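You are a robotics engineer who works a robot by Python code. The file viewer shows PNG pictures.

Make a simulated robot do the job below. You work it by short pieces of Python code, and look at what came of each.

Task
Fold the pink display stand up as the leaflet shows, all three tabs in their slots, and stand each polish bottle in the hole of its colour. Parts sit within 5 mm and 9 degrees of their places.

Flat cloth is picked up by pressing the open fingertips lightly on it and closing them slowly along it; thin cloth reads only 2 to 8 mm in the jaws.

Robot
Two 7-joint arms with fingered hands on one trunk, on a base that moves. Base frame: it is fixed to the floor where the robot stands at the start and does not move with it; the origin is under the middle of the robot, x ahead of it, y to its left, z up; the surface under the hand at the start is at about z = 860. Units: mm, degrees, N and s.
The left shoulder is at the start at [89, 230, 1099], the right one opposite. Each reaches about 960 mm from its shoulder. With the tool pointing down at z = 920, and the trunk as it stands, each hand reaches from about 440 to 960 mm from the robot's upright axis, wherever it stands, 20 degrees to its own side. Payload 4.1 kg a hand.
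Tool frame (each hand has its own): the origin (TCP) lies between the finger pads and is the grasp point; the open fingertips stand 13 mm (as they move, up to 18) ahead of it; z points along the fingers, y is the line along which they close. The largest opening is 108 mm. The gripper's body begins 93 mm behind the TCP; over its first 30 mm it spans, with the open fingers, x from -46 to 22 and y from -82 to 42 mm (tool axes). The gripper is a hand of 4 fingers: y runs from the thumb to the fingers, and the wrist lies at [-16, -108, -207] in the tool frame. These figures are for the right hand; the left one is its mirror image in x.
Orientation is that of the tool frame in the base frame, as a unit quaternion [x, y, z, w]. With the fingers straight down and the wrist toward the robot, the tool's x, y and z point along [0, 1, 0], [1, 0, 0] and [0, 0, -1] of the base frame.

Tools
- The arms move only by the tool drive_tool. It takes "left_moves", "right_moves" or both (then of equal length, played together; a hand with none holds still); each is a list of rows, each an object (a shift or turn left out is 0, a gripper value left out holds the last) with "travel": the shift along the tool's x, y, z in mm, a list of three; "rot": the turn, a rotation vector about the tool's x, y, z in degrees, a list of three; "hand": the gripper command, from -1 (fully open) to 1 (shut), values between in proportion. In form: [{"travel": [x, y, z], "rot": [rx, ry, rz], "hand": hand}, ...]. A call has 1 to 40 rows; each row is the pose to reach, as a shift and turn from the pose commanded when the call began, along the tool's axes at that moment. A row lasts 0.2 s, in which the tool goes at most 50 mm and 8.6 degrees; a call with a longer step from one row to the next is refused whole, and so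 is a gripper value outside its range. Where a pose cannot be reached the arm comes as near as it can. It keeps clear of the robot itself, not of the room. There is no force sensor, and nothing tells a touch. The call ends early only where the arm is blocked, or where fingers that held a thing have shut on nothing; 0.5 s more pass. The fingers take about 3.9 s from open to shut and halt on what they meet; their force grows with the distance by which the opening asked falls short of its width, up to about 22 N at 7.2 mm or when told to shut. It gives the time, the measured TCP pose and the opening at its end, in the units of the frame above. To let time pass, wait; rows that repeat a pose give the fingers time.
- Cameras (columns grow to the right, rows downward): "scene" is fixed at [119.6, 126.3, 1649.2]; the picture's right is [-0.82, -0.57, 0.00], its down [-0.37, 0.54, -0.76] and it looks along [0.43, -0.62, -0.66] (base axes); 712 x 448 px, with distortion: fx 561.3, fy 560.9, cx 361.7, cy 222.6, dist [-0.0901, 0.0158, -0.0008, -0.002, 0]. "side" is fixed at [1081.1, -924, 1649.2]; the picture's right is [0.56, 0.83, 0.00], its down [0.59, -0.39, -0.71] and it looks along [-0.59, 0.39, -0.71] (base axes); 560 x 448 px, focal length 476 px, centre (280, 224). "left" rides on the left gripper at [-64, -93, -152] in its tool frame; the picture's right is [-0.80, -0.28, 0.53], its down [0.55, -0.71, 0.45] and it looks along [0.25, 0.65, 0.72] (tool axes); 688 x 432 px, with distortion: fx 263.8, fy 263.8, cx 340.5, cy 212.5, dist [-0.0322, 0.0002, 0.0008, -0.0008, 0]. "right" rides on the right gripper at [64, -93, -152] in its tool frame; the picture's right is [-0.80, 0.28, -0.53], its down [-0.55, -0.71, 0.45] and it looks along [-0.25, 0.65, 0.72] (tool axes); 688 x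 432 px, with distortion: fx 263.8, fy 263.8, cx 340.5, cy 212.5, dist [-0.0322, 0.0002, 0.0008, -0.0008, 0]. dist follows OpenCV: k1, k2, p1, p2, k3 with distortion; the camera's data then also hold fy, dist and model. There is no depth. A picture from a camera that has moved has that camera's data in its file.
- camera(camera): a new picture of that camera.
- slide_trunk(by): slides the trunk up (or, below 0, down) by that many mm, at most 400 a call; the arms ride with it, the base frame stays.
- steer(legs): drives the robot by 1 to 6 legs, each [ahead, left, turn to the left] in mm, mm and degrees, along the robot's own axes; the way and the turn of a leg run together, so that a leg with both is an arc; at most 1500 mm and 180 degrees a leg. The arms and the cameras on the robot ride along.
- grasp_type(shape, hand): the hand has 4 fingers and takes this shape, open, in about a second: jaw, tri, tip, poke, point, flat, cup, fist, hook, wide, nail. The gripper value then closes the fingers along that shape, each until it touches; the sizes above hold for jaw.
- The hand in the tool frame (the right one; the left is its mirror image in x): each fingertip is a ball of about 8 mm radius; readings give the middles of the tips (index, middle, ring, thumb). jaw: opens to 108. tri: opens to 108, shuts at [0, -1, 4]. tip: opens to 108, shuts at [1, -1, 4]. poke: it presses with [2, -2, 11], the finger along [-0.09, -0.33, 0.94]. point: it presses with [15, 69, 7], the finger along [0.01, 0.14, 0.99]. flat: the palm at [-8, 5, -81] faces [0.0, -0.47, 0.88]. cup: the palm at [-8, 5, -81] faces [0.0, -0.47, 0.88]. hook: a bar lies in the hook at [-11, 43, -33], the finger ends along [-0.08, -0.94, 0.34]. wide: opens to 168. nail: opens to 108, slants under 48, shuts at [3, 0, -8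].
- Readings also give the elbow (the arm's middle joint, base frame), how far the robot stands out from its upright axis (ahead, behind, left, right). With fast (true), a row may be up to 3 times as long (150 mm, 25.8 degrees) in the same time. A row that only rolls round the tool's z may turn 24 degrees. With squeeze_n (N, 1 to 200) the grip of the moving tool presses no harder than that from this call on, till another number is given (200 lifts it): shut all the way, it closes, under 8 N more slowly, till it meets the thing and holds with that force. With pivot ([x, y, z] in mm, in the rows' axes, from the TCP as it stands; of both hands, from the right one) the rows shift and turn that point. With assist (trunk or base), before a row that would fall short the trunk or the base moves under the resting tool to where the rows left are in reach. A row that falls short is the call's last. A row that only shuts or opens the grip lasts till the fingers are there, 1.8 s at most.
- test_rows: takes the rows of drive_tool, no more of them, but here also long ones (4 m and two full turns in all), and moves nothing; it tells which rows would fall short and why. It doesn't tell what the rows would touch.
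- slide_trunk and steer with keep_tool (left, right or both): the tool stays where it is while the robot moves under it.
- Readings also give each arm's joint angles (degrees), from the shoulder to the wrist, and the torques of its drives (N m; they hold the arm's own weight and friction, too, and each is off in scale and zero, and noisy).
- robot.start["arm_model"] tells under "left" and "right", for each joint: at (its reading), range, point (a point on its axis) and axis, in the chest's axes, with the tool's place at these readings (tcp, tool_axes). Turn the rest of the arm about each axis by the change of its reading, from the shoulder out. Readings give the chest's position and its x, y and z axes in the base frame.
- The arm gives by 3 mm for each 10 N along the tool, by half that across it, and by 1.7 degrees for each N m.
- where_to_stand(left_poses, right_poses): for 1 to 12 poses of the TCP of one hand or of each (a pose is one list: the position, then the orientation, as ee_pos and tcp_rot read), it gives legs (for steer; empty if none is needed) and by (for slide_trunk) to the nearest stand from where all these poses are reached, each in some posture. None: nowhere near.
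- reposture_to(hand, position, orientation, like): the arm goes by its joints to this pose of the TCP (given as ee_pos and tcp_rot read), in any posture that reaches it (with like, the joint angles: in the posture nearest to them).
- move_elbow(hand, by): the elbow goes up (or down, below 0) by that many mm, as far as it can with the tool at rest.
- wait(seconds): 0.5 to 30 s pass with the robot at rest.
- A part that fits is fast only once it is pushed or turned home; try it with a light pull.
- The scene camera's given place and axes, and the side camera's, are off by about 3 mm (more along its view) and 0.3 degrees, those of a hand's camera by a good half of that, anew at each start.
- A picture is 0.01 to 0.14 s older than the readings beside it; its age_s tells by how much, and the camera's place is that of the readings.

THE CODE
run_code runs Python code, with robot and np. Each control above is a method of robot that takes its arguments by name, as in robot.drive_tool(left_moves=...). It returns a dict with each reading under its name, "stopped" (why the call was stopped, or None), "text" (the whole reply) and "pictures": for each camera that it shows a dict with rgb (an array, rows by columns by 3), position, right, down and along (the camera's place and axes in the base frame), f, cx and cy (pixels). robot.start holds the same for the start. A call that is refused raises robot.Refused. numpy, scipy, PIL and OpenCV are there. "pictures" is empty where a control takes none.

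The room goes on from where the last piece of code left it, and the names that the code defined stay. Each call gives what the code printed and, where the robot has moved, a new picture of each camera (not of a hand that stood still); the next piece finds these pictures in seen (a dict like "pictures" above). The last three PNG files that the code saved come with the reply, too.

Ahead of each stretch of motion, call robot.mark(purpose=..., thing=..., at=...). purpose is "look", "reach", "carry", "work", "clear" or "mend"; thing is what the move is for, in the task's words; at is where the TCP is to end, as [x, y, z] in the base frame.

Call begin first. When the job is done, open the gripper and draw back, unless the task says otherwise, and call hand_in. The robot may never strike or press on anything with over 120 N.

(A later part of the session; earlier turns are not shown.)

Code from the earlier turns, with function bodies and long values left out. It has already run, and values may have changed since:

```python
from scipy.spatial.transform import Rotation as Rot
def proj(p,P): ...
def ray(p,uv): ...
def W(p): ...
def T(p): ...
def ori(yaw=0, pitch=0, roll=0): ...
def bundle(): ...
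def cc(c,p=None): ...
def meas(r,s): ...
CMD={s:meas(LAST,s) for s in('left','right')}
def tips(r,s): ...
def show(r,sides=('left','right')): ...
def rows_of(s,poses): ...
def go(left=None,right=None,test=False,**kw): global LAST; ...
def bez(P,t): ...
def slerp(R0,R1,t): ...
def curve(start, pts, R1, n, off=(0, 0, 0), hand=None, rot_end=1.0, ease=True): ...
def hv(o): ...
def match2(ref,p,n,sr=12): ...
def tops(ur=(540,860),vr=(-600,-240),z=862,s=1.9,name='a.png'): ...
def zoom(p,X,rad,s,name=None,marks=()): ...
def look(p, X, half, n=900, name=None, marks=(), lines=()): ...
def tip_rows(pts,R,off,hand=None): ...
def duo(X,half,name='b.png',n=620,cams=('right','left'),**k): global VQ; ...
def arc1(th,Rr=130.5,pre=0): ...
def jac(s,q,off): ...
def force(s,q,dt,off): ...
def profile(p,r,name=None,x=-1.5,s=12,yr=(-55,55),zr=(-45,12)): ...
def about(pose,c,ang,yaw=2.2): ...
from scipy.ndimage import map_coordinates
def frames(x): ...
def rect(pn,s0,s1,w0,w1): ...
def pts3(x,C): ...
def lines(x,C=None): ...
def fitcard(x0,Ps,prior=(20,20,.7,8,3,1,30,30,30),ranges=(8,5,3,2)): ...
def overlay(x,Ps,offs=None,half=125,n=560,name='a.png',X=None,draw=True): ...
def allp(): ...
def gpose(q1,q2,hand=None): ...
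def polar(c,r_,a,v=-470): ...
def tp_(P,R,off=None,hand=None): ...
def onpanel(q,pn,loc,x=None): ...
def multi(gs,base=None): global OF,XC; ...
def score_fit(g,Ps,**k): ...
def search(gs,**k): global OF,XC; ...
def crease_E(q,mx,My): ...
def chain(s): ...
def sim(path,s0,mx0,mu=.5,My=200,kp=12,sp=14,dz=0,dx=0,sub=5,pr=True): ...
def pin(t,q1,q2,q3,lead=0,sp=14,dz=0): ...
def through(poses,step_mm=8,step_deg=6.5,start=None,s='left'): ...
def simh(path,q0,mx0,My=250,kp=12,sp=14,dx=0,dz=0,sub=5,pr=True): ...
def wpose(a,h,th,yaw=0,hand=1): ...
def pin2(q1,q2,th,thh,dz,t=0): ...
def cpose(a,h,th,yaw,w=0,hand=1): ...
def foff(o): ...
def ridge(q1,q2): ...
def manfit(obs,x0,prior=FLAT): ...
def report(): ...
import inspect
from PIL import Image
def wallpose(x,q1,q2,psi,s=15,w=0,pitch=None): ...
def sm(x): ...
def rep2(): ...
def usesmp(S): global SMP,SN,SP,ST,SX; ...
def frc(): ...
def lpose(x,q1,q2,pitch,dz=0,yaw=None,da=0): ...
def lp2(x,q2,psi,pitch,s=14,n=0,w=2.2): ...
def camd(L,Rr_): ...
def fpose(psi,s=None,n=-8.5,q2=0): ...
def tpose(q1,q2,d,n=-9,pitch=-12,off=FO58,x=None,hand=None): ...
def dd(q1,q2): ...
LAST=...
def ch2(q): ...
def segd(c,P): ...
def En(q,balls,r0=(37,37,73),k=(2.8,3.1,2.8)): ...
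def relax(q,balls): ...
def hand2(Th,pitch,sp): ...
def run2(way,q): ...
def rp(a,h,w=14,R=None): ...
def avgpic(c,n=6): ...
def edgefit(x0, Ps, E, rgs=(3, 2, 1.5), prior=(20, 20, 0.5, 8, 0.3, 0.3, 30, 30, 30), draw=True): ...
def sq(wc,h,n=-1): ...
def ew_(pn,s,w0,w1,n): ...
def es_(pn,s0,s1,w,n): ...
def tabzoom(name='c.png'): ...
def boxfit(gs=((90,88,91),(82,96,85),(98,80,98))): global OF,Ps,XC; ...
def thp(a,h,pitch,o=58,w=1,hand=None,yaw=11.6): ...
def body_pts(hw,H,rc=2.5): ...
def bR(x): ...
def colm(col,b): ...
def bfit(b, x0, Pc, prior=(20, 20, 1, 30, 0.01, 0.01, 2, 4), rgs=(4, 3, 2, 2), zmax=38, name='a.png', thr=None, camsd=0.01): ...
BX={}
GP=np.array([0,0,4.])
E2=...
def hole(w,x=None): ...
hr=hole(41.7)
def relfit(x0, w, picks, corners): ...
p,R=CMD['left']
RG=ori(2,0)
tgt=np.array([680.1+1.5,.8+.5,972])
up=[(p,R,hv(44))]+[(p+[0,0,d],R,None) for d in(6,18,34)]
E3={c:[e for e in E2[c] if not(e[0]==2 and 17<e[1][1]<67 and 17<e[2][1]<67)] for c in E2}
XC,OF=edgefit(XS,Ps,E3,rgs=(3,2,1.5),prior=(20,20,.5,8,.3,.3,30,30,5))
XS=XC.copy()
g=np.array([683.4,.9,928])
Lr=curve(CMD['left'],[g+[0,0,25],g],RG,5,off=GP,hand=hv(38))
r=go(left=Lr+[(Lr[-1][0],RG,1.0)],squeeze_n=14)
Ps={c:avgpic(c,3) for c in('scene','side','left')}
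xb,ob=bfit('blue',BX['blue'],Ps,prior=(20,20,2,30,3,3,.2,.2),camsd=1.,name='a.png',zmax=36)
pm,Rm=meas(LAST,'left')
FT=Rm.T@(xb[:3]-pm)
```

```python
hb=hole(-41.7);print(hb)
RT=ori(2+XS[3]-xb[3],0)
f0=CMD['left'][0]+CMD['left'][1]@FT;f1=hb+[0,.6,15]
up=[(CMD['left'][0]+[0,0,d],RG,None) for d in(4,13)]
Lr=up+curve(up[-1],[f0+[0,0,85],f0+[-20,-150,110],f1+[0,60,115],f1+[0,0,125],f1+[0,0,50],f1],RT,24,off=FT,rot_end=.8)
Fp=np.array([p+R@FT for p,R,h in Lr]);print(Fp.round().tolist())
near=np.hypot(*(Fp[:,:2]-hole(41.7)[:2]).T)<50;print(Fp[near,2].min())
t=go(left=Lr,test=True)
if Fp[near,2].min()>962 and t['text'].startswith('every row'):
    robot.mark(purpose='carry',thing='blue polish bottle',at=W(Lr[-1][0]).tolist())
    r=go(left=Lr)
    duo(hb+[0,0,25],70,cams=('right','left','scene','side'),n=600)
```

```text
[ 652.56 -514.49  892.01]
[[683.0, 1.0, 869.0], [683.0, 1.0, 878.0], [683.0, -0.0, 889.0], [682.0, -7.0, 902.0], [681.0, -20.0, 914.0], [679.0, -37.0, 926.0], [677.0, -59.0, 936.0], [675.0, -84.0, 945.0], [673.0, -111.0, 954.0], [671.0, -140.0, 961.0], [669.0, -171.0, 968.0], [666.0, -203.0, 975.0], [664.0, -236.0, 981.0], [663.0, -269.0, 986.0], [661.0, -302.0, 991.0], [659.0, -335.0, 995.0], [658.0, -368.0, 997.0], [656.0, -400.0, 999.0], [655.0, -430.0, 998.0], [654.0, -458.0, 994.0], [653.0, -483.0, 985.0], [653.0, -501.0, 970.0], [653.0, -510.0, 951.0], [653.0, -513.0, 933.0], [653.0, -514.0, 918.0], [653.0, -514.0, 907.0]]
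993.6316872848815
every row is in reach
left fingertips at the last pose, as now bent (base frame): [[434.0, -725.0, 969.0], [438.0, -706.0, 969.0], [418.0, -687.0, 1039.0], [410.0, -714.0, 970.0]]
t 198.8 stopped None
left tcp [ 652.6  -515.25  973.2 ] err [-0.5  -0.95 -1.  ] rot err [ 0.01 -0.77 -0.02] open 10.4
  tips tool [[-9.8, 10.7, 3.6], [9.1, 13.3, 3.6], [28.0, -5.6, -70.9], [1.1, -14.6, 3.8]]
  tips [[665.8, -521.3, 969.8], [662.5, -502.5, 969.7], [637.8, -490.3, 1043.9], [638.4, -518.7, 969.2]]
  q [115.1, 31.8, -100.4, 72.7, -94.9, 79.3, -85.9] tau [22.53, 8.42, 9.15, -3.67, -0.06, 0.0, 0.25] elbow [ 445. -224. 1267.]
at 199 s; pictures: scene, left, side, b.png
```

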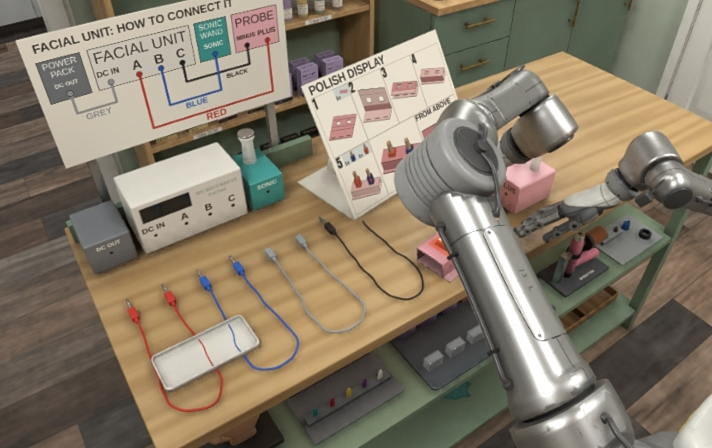

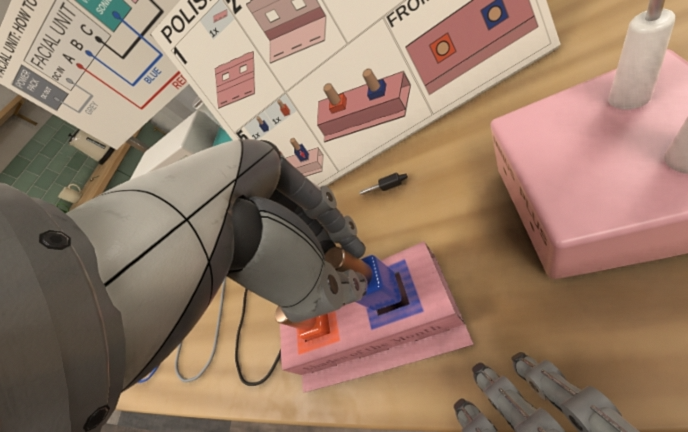

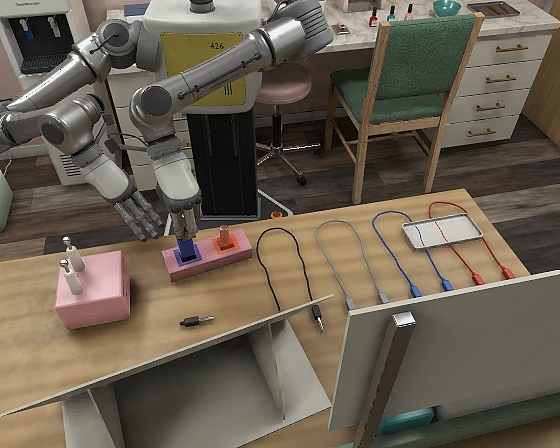

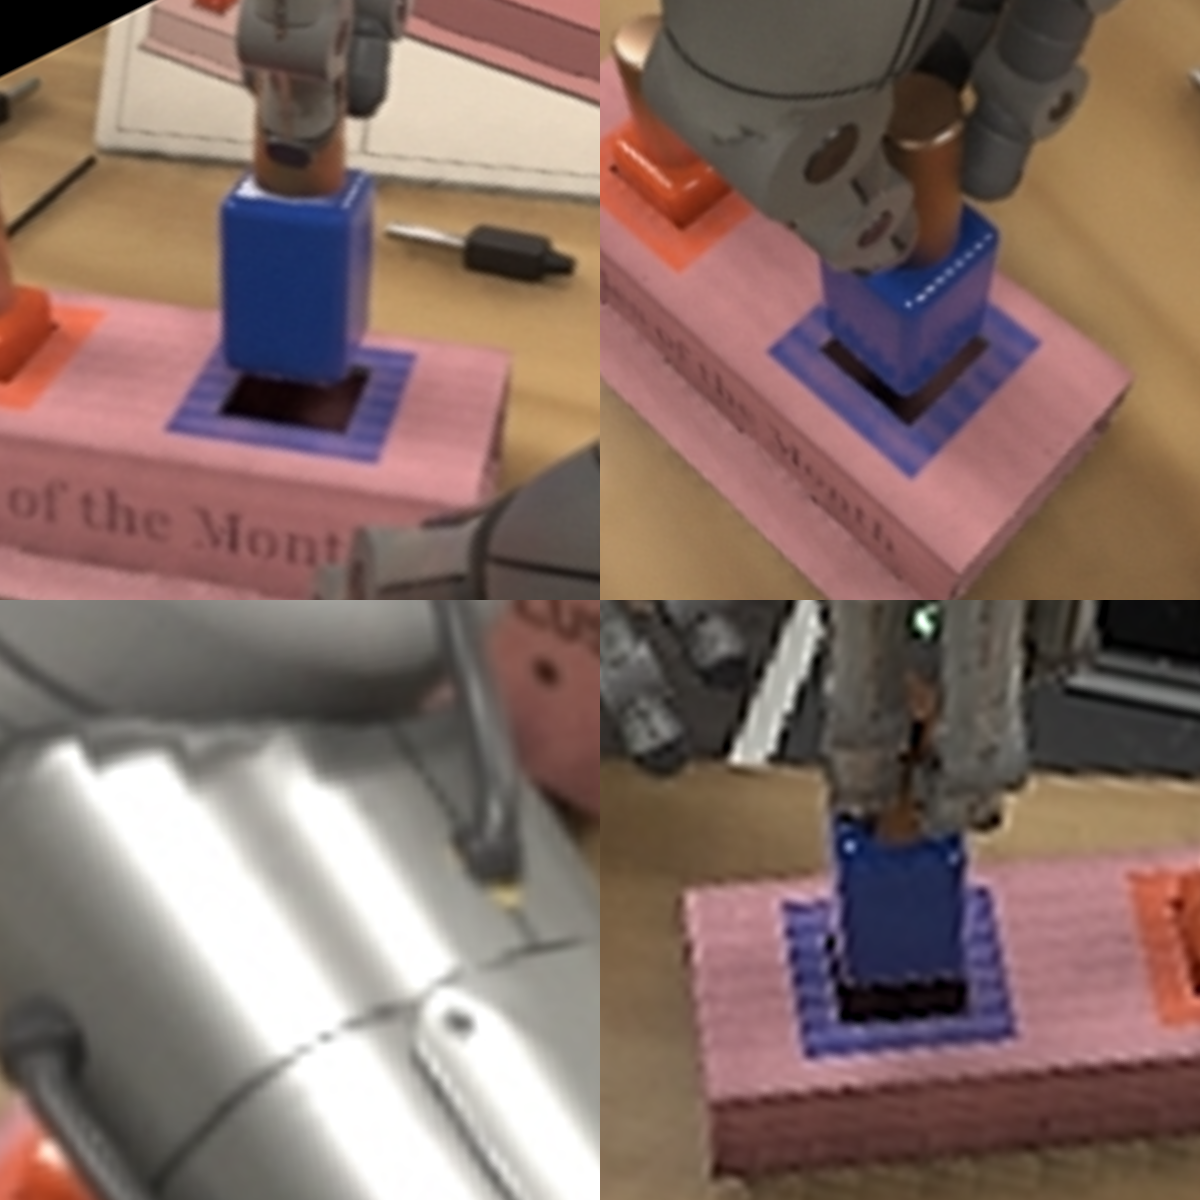

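```python
picks={'right':[(221,220),(223,350),(375,195),(369,320),(245,373),(330,383),(355,368),(364,345)],'left':[(245,357),(288,392),(318,392),(372,343),(222,275),(227,325),(398,255),(386,315)],
'side':[(255,388),(350,380),(235,235),(236,320),(368,260),(365,355)]}
corners={'right':[((219,414),1,1,15.65),((347,431),1,-1,15.65),((371,368),-1,-1,15.65),((165,432),1,1,24.3),((378,463),1,-1,24.3),((418,353),-1,-1,24.3)],
'left':[((219,349),1,1,15.65),((310,425),1,-1,15.65),((392,344),-1,-1,15.65),((166,353),1,1,24.3),((313,480),1,-1,24.3),((443,344),-1,-1,24.3)],
'side':[((238,425),-1,-1,15.65),((369,411),-1,1,15.65),((181,302),1,-1,24.3),((205,458),-1,-1,24.3),((417,438),-1,1,24.3),((389,286),1,1,24.3)]}
xr=relfit(np.array([*hb+[0,0,10],XS[3],0,0,14.4,42]),-41.7,picks,corners)
```

```text
right [[0.9, -1.7], [-0.6, -3.8], [-5.3, 1.7], [-5.9, 1.6], [1.5, 1.4], [1.1, -0.7]]
left [[6.2, -1.1], [7.1, -3.2], [6.1, -0.1], [1.2, 1.2], [8.1, 3.9], [9.4, 1.6]]
side [[-3.0, -0.8], [-4.1, -3.6], [-6.9, -4.3], [-3.1, 1.6], [2.7, -0.7], [1.3, -3.7]]
[ 651.41 -514.72  902.42    8.8    -1.92    5.79   14.56   42.  ] rms 0.81 offset from hole [-1.2 -0.2 10.4] yaw -1.1
at 199 s; pictures: none, as the robot has not moved
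```

```python
picks['left']=[(245,357),(288,392),(318,392),(372,343),(225,300),(227,325),(391,290),(386,315)]
src=inspect.getsource(relfit).replace('[20,20,20,30,5,5,1,.1]','[20,20,20,30,1,1,.5,.1]');exec(src)
xr=relfit(np.array([*hb+[0,0,10],XS[3],0,.5,14.4,42]),-41.7,picks,corners)
TAU0={s:np.array(LAST[s+'_joint torques']) for s in('left','right')}
d=np.clip(hb-xr[:3],-2,2);d[2]=0;d+=[.2,.4,0];print(d)
p,R=CMD['left'];p=p+d;R=Rot.from_euler('z',np.clip(XS[3]-xr[3],-1.5,1.5)*.7,degrees=True).as_matrix()@R
Lr=[(p+[0,0,-k],R,None) for k in(2,6,10,13,16)]
robot.mark(purpose='carry',thing='blue polish bottle',at=W(p-[0,0,42]).tolist())
r=go(left=Lr);frc()
duo(hb+[0,0,15],70,cams=('right','left','side'),n=560)
```

```text
right [[0.9, -1.7], [-0.6, -3.8], [-5.3, 1.7], [-5.9, 1.6], [1.5, 1.4], [1.1, -0.7]]
left [[6.2, -1.1], [7.1, -3.2], [6.1, -0.1], [1.2, 1.2], [8.1, 3.9], [9.4, 1.6]]
side [[-3.0, -0.8], [-4.1, -3.6], [-6.9, -4.3], [-3.1, 1.6], [2.7, -0.7], [1.3, -3.7]]
[ 652.22 -514.47  902.58    8.37   -0.58    2.21   14.59   42.  ] rms 1.0 offset from hole [-0.3  0.  10.6] yaw -1.5
[0.54 0.39 0.  ]
t 200.3 stopped None
left tcp [ 652.92 -516.09  957.1 ] err [-0.72 -2.18 -1.1 ] rot err [ 0.17 -0.46  0.23] open 10.4
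  tips tool [[-9.8, 10.7, 3.6], [9.1, 13.3, 3.6], [28.0, -5.6, -70.9], [-0.7, -15.0, 3.1]]
  tips [[666.3, -521.9, 953.6], [662.5, -503.1, 953.6], [637.9, -491.7, 1028.0], [639.0, -521.6, 953.9]]
  q [114.1, 30.8, -101.0, 72.5, -95.4, 79.2, -84.0] tau [23.67, 8.86, 9.1, -3.61, -0.05, 0.16, 0.3] elbow [ 448. -227. 1256.]
left [ 0.6 -0.5 -1.2]
right [-0.2  0.1  0.2]
at 200 s; pictures: scene, left, side, b.png
```

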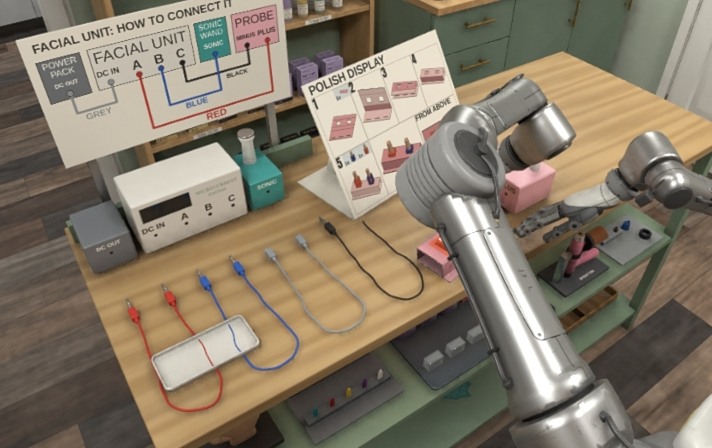

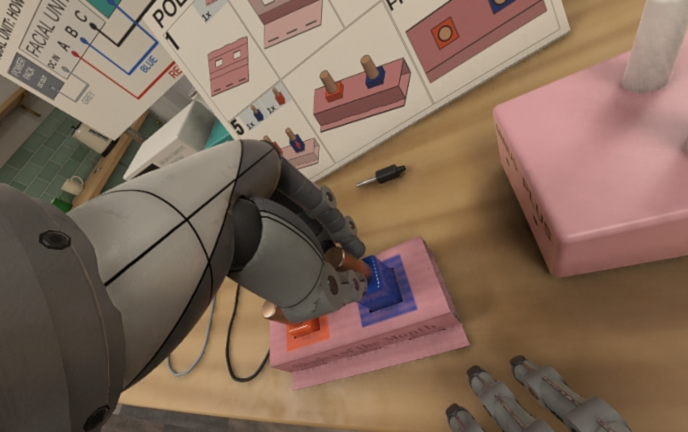

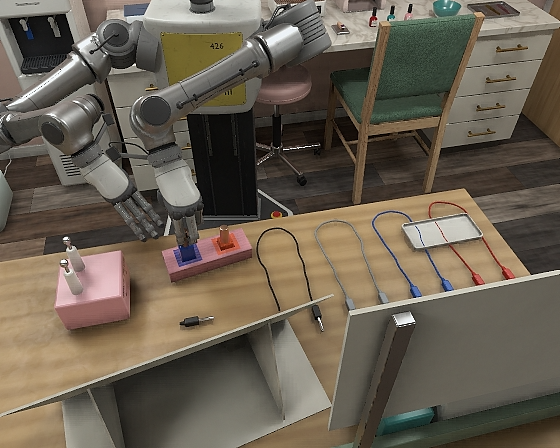

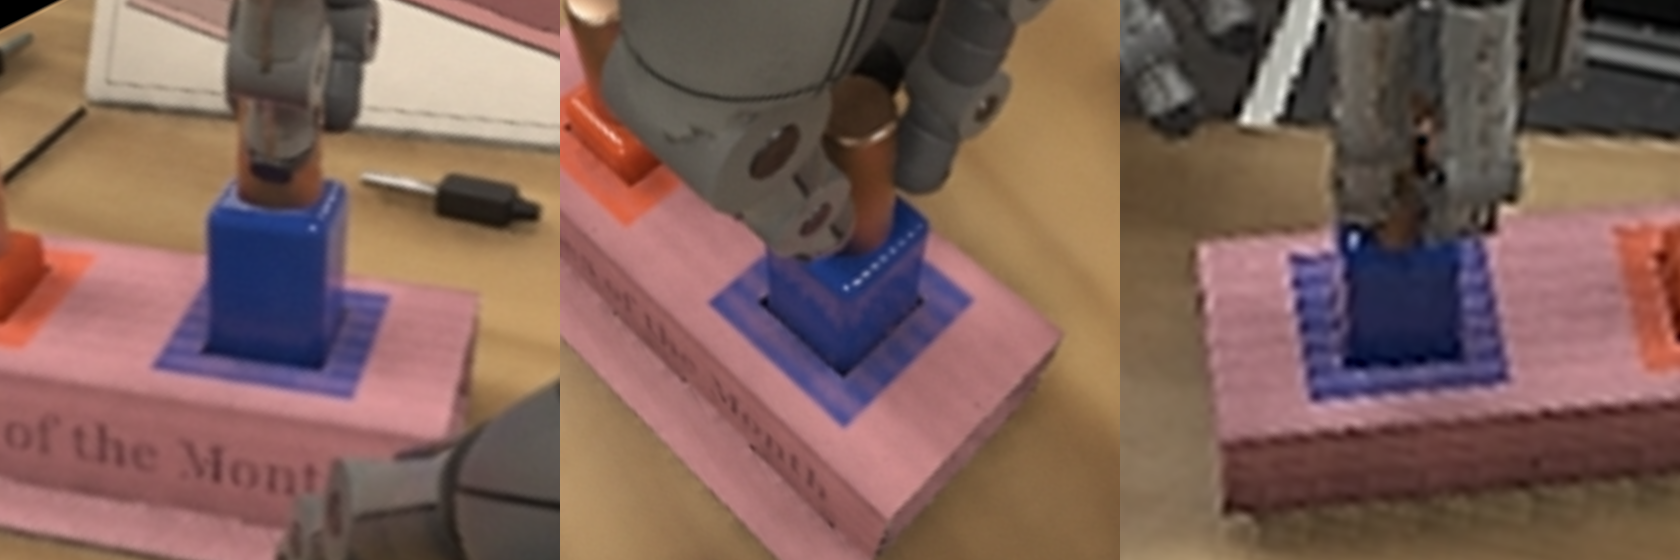

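```python
p,R=CMD['left']
Lr=[(p+[0,.8*min(1,d/10),-d],R,None) for d in(4,10,16,21,24.5,26.5)]
r=go(left=Lr);frc()
duo(hb+[0,20,15],90,cams=('right','left','side'),n=560)
```

```text
t 202.0 stopped None
left tcp [ 653.78 -512.76  930.6 ] err [ 0.15  0.35 -1.1 ] rot err [ 0.17 -0.46  0.23] open 10.9
  tips tool [[-9.8, 10.7, 3.6], [9.1, 13.3, 3.6], [28.0, -5.6, -70.9], [-0.7, -15.0, 3.1]]
  tips [[667.1, -518.5, 927.1], [663.4, -499.8, 927.1], [638.8, -488.3, 1001.5], [639.9, -518.3, 927.4]]
  q [112.3, 30.2, -101.8, 73.3, -97.0, 77.8, -82.1] tau [22.53, 8.08, 8.96, -4.17, -0.09, 0.13, 0.21] elbow [ 451. -229. 1244.]
left [ 0.1 -0.5 -0.1]
right [-0.4 -0.3  0.5]
at 202 s; pictures: scene, left, side, b.png
```

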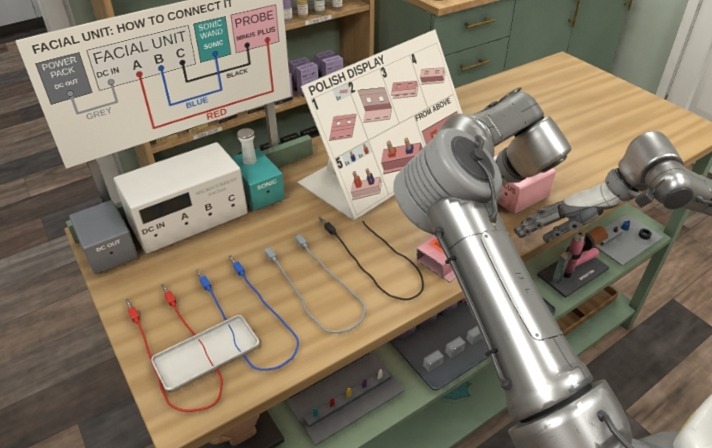

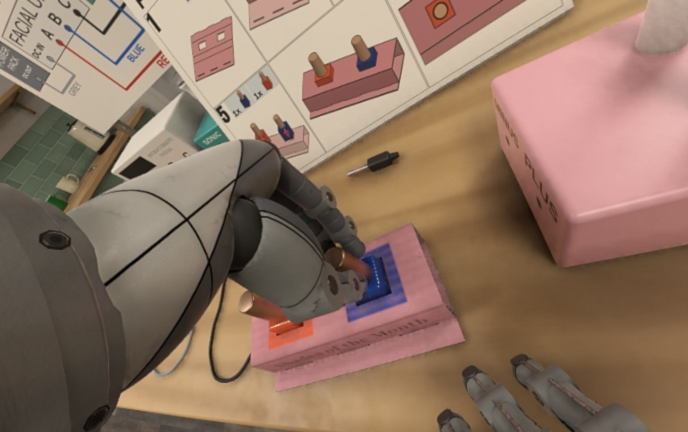

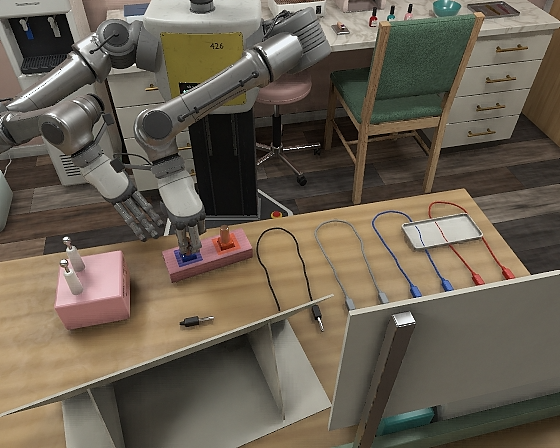

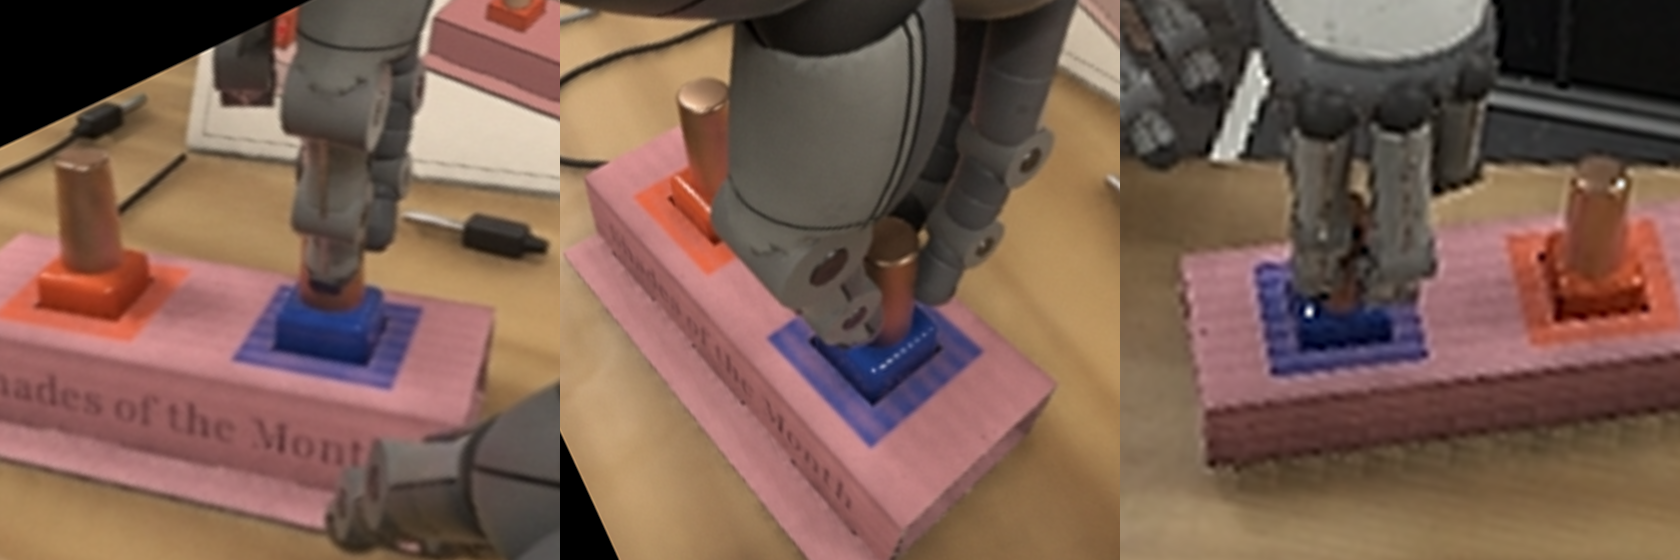

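```python
p,R=CMD['left'];p=p-[0,0,.8];pr,Rr_=CMD['right']
up=[(p,R,None),(p,R,hv(44))]+[(p+[0,0,d],R,None) for d in(6,18,34)]
robot.mark(purpose='clear',thing='blue polish bottle',at=W(up[-1][0]).tolist())
r=go(left=up)
Lr=curve(CMD['left'],[p+[0,0,110],np.array([600,-330,1070]),np.array([570,-190,1070])],ori(15,0),14,hand=-1.0)
Rr=curve(CMD['right'],[pr+[-25,-70,75]],Rr_,10,hand=-1.0)
t=go(left=Lr,right=Rr,test=True)
if not r['stopped'] and t['text'].startswith('every row'):
    robot.mark(purpose='clear',thing='pink display stand with both bottles',at=W(Lr[-1][0]).tolist())
    r=go(left=Lr,right=Rr)
Ps={c:avgpic(c,5) for c in('scene','side','left','right')}
E4={c:[e for e in E2[c] if not(e[0]==2 and 17<abs(e[1][1])<67 and 17<abs(e[2][1])<67)] for c in('side','scene')}
XC,OF=edgefit(XS,Ps,E4,rgs=(3,2,1.5),prior=(20,20,.5,8,.3,.3,30,30,5))
duo(hole(0)+[0,0,5],115,cams=('right','left','scene','side'),n=640)
```

```text
t 204.7 stopped None
left tcp [ 653.44 -514.93  962.5 ] err [-0.2  -1.82 -2.4 ] rot err [ 0.17 -0.46  0.23] open 44.5
  tips tool [[-8.6, 29.6, 3.8], [10.1, 29.3, 4.0], [26.8, -7.7, -60.3], [3.5, -30.9, 2.7]]
  tips [[684.3, -513.4, 959.0], [677.9, -495.8, 958.8], [636.9, -492.3, 1022.7], [623.1, -521.7, 959.5]]
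  q [114.3, 31.2, -100.6, 72.5, -95.3, 79.7, -84.5] tau [22.37, 7.73, 8.89, -4.29, -0.06, 0.07, 0.21] elbow [ 450. -226. 1259.]
every row is in reach
left fingertips at the last pose, as now bent (base frame): [[490.0, -394.0, 1065.0], [491.0, -375.0, 1065.0], [455.0, -354.0, 1128.0], [431.0, -376.0, 1065.0]]
right fingertips at the last pose, as now bent (base frame): [[276.0, -782.0, 984.0], [289.0, -802.0, 973.0], [284.0, -828.0, 974.0], [227.0, -790.0, 995.0]]
t 208.7 stopped None
left tcp [ 567.25 -190.79 1068.9 ] err [-2.75 -0.79 -1.1 ] rot err [ 0.2  -0.36 -0.  ] open 104.0
  tips tool [[-9.7, 61.2, 2.6], [10.5, 62.1, 4.2], [26.8, -7.7, -60.3], [8.5, -62.3, 1.2]]
  tips [[628.9, -184.3, 1066.7], [624.5, -164.6, 1065.2], [552.5, -167.1, 1129.2], [504.9, -198.7, 1067.3]]
  q [124.9, 85.0, -102.0, 112.6, -94.6, 82.1, -102.6] tau [12.76, -3.81, 9.96, -4.18, 0.01, -0.05, 0.32] elbow [ 311.   96. 1294.]
right tcp [ 449.69 -692.65  970.5 ] err [-0.92 -0.21  0.4 ] rot err [ 0.08 -0.21  0.15] open 0.0
  tips tool [[13.1, 104.3, -25.7], [-10.7, 114.9, -20.8], [-34.6, 104.3, -26.4], [13.7, 53.4, -30.0]]
  tips [[537.5, -630.9, 984.0], [556.9, -645.2, 972.9], [560.6, -671.6, 974.9], [495.0, -656.9, 995.2]]
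  q [54.8, 66.1, -26.8, 124.4, 95.2, -84.2, 27.6] tau [19.55, 10.1, 6.45, -1.19, -0.8, 0.6, -0.08] elbow [ 158. -970. 1037.]
card [ 676.99 -466.81  860.19   10.39   -0.37   -0.07   86.21   94.55   80.44] {'side': [0.2, -0.1, 0.1], 'scene': [-0.2, 0.1, -0.2]} [[2.0, 30.9], [-64.4, 30.1], [-69.6, -3.1]]
at 209 s; pictures: scene, right, left, side, a.png, b.png
```

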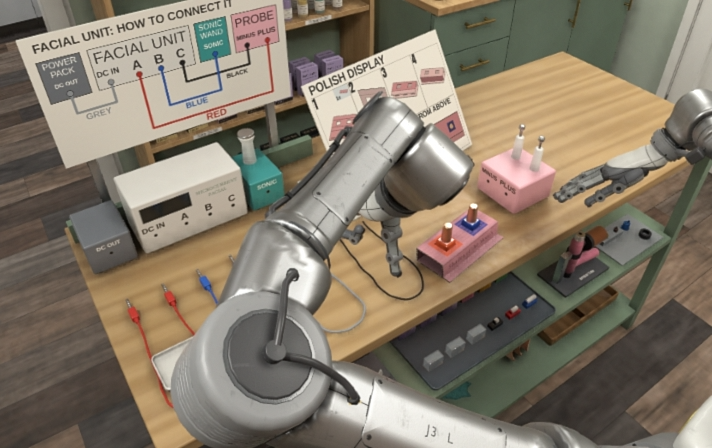

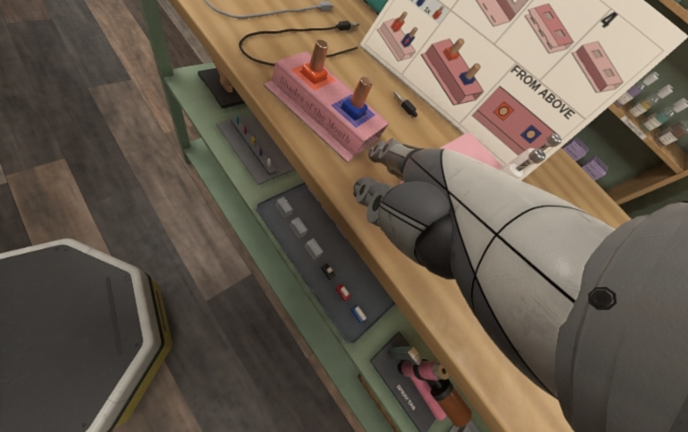

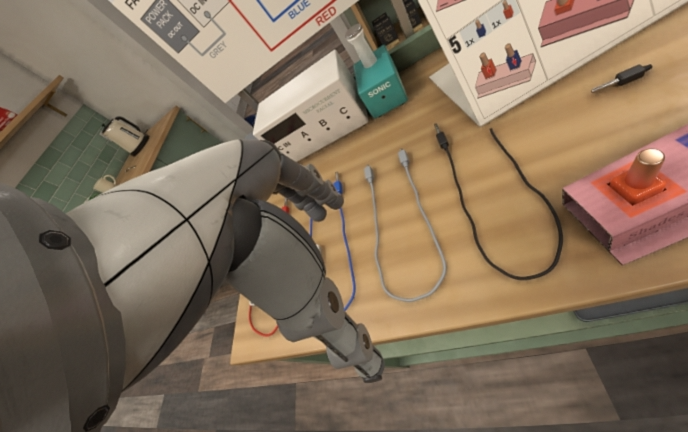

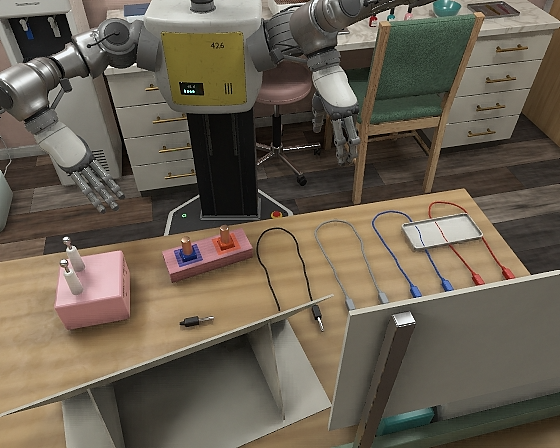

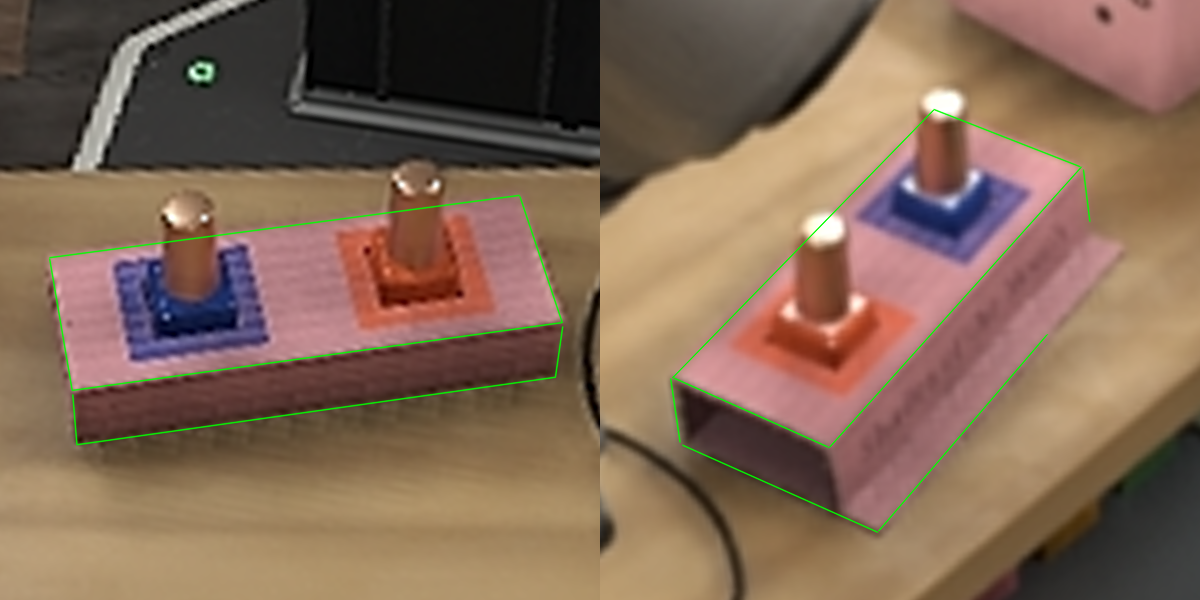

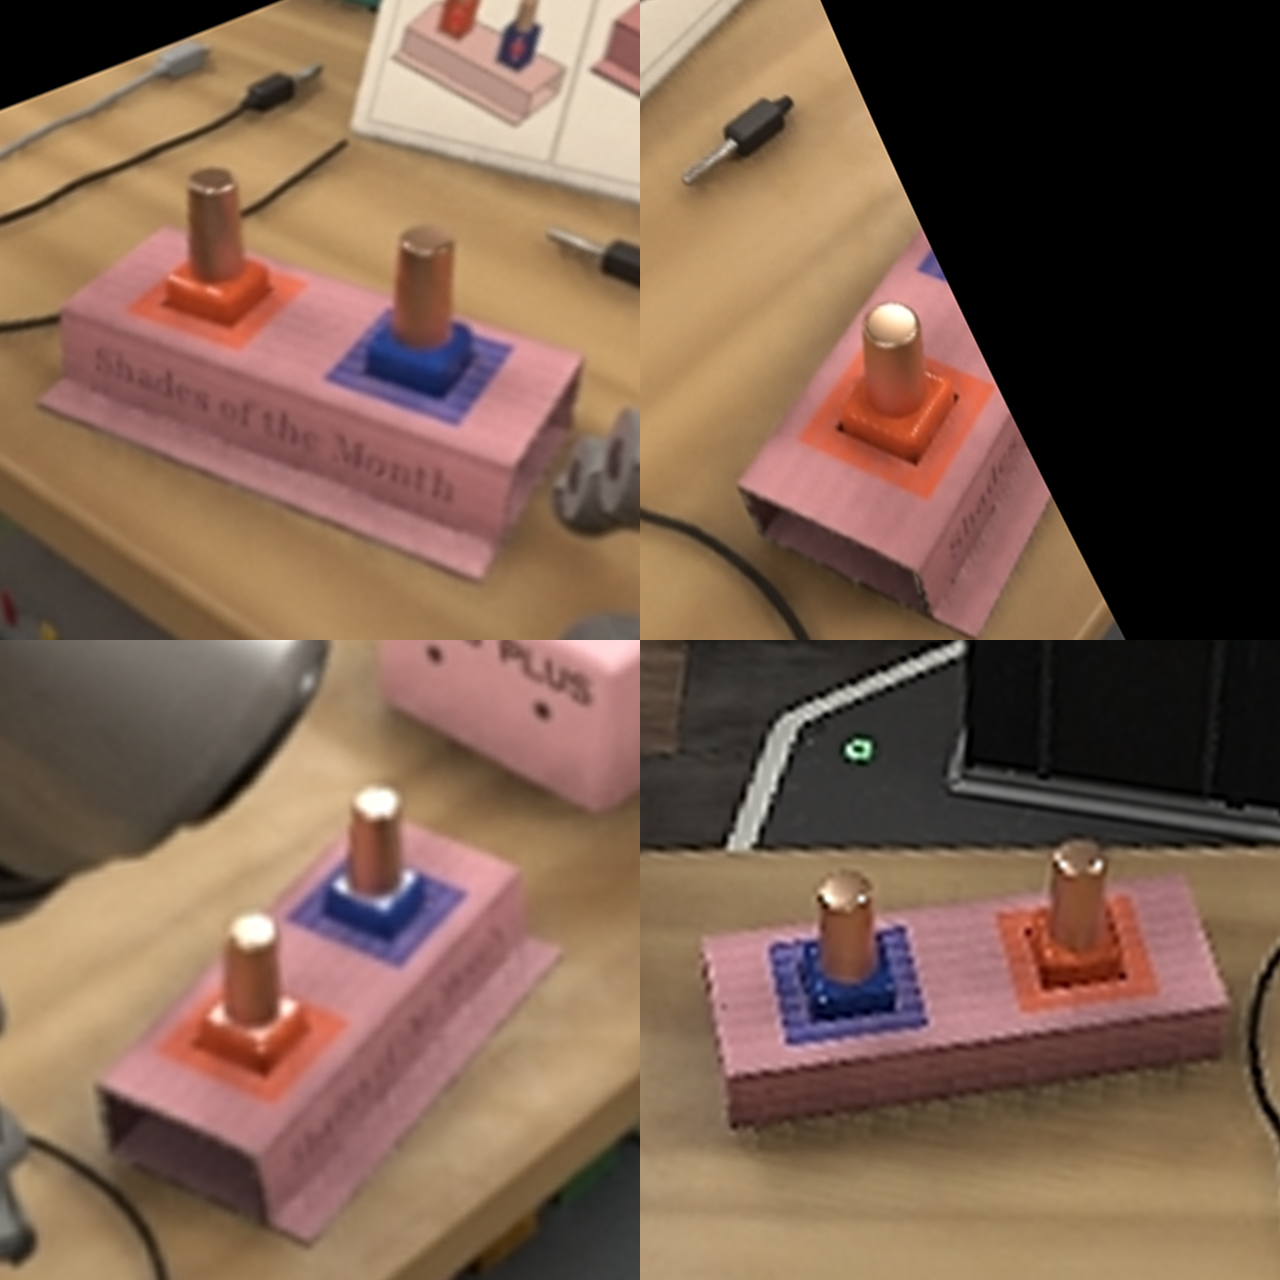

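```python
for b,w,px in[('red',41.7,{'right':(212,181),'left':(252,323),'scene':(252,293),'side':(439,218)}),('blue',-41.7,{'right':(426,241),'scene':(376,163),'side':(205,251)})]:
    A=np.zeros((3,3));B=np.zeros(3)
    for c,uv in px.items():
        C,d=ray(VQ[c],np.array(uv,float));M=np.eye(3)-np.outer(d,d);A+=M;B+=M@C
    X=T(np.linalg.solve(A,B));print(b,'cap top',X.round(1),'off the hole centre',(X-hole(w,XC))[:2].round(1))
E5=dict(E4)
E5['left']=[es_(2,0,66,90,-1),es_(3,0,30,90,0),es_(1,0,31,90,-1),es_(0,-84,-68,90,0),ew_(0,-84.5,45,90,1),ew_(2,66.5,25,90,-1),ew_(2,0,60,90,-1)]+sq(41.7,24.3)[1:3]
E5['right']=[es_(2,0,66,90,-1),es_(2,0,66,-90,-1),es_(3,0,30,90,-1),es_(3,0,30,-90,-1),es_(1,14,31,-90,-1),ew_(2,66.5,-90,90,-1),ew_(0,-84.5,-90,90,1),ew_(3,30,-90,90,-1),ew_(2,0,-90,-60,-1),ew_(2,0,-25,25,-1),es_(0,-84,-66,90,1),es_(0,-84,-50,-90,1)]
XF,OF=edgefit(np.r_[XC[:6],86,94,86],Ps,E5,rgs=(4,3,2,1.5),prior=(20,20,.5,8,.3,.3,30,30,30))
s0=robot.start['pictures']['side']['rgb'];Image.fromarray(np.hstack([s0,Ps['side']['rgb']])).resize((1680,672),Image.LANCZOS).save('c.png')
```

```text
red cap top [ 638.4 -431.2  941.8] off the hole centre [-0.6  0.2]
blue cap top [ 653.6 -512.6  941.2] off the hole centre [-0.4  0.8]
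card [ 676.43 -466.64  860.03   10.42   -0.35    0.14   85.7    94.58   81.27] {'side': [0.4, -0.2, -0.1], 'scene': [-0.1, 0.2, -0.2], 'left': [0.6, -0.2, -0.1], 'right': [-2.3, 0.0, 0.6]} [[2.3, 30.9], [-64.2, 30.6], [-69.1, -2.6]]
at 209 s; pictures: a.png, c.png
```

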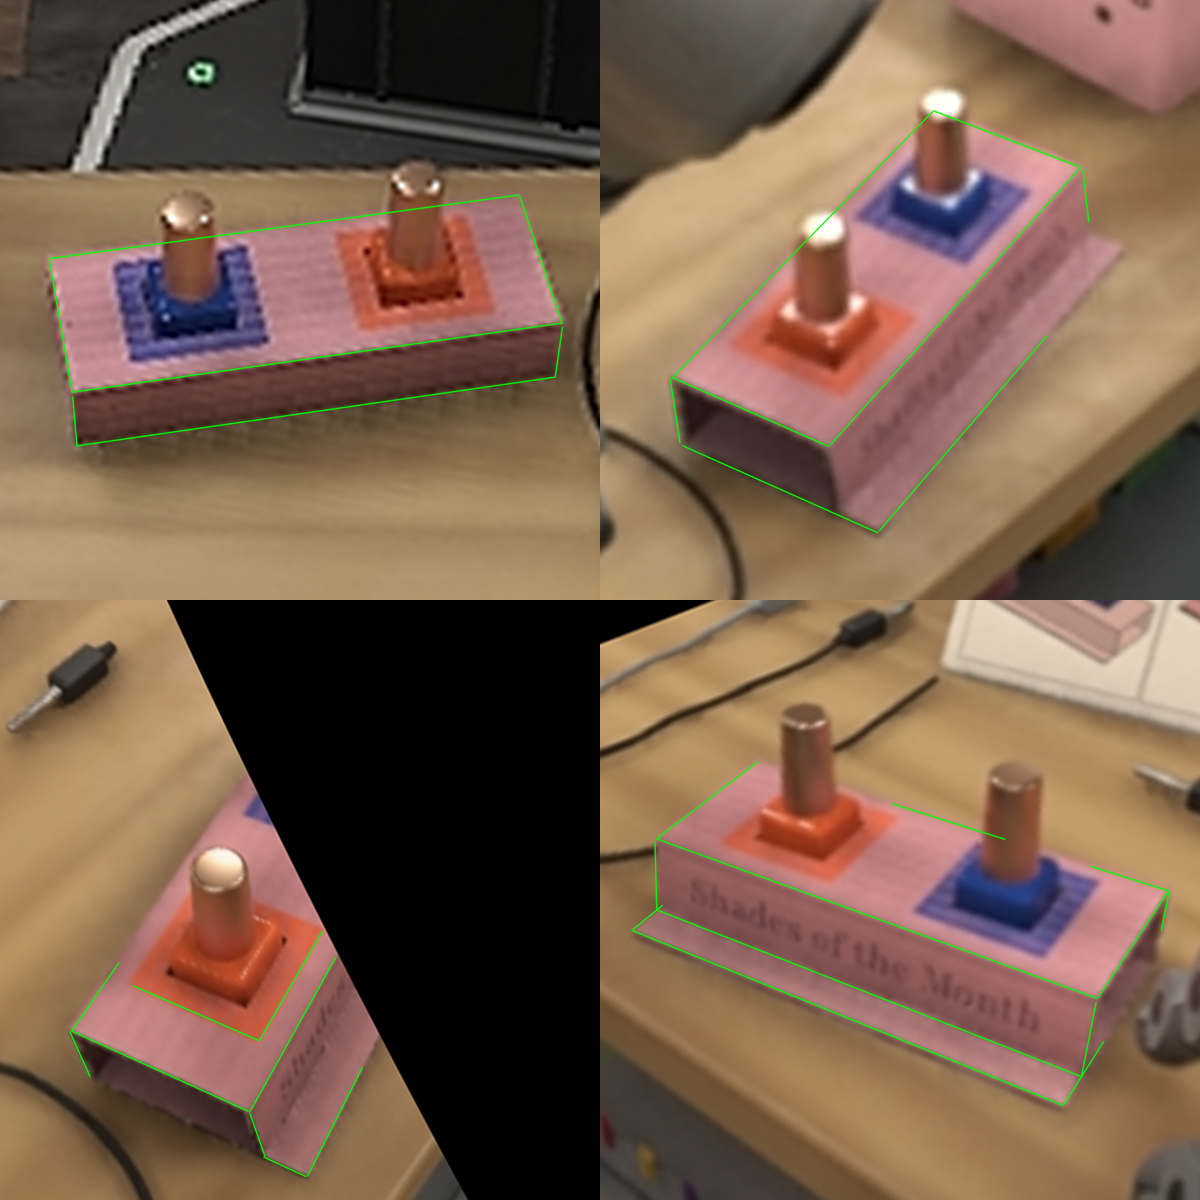

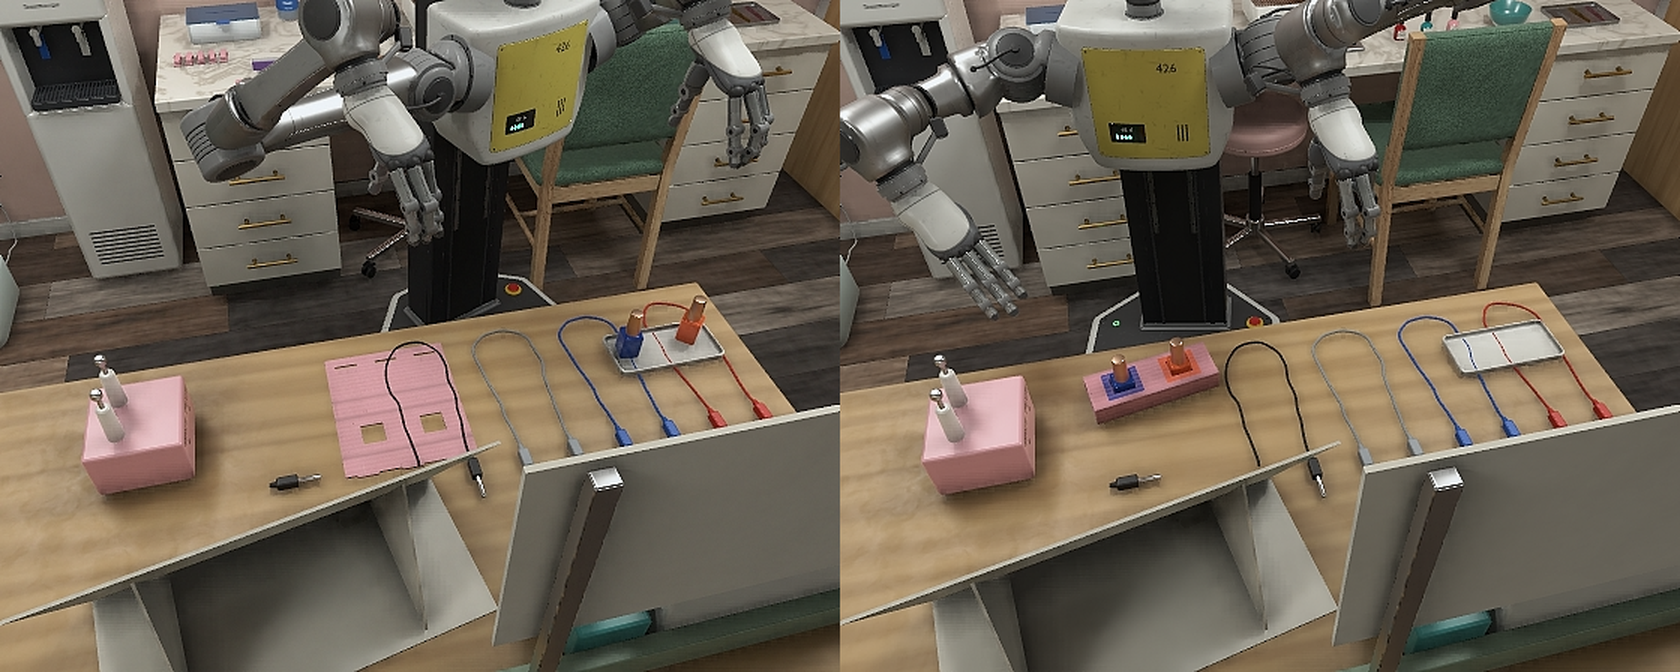

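```python
F=frames(XF);o,Rb=F[0]
ims=[];VZ={}
for c,w in(('left',90),('scene',90),('right',-90),('right',90)):
    top=F[3][0]+Rb[:,1]*w
    L=[np.array([top-Rb[:,0]*8,top-Rb[:,0]*(8+30*np.tan(np.radians(a)))-[0,0,30]]) for a in(0,9)]
    p=avgpic(c,8);VZ[c,w]=look(p,top-[0,0,15],26,600,lines=L);ims.append(np.clip((VZ[c,w]['drawn'].astype(float)-25)*1.5,0,255).astype(np.uint8))
Image.fromarray(np.vstack([np.hstack(ims[:2]),np.hstack(ims[2:])])).save('c.png')
# lean that makes the picture most constant along the edge
for c,w,pn in(('left',90,3),('scene',90,3),('scene',-90,3),('right',-90,3),('right',90,3),('left',90,2),('scene',90,2),('side',90,2)):
    p=avgpic(c,8);im=p['rgb'].astype(float);mid=F[pn][0]+Rb[:,1]*w-[0,0,15]-Rb[:,0]*1.3;sc=[];A=np.arange(-6,18,.25)
    for a in A:
        G=mid+np.linspace(-11,11,45)[:,None,None]*(Rb[:,0]*np.tan(np.radians(a))+[0,0,1])+np.linspace(-6,6,49)[None,:,None]*Rb[:,0]
        uv=proj(p,W(G.reshape(-1,3)));col=np.stack([map_coordinates(im[...,j],[uv[:,1],uv[:,0]],order=3) for j in range(3)],-1).reshape(45,49,3);col=col/col.sum(-1,keepdims=True)
        sc.append((np.diff(col.mean(0),axis=0)**2).sum())
    print(c,w,'front' if pn==3 else 'back',A[np.argmax(sc)])
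```

```text
left 90 front 4.0
scene 90 front 8.0
scene -90 front 7.0
right -90 front -2.75
right 90 front 2.25
left 90 back 2.75
scene 90 back 2.0
side 90 back 17.75
at 209 s; pictures: c.png
```

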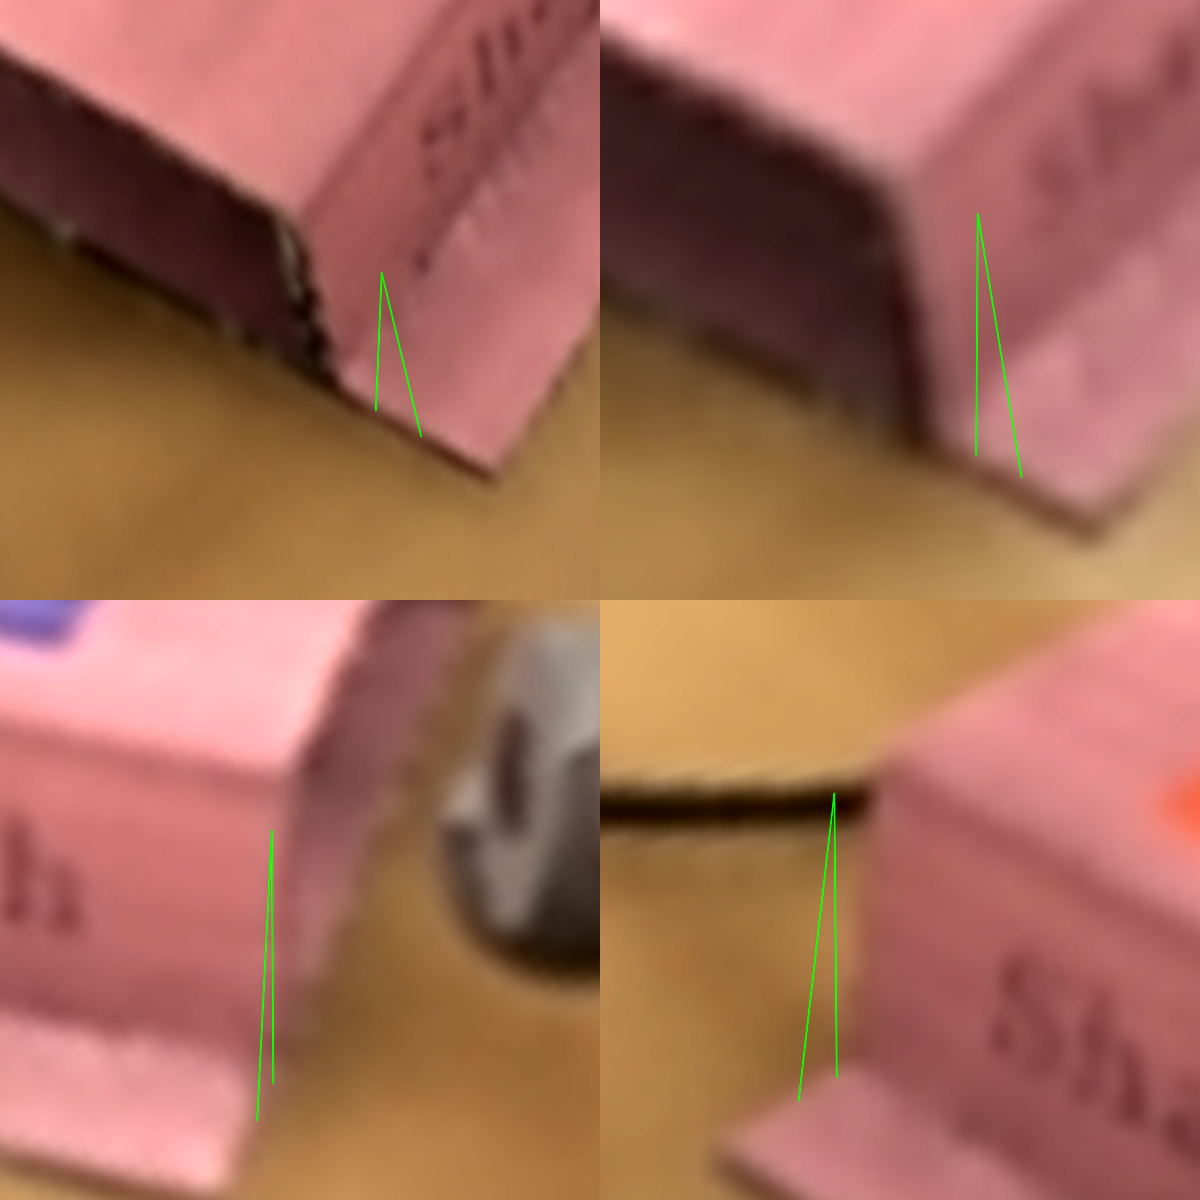

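Request:
hand_in()

```text
Handed in.
```

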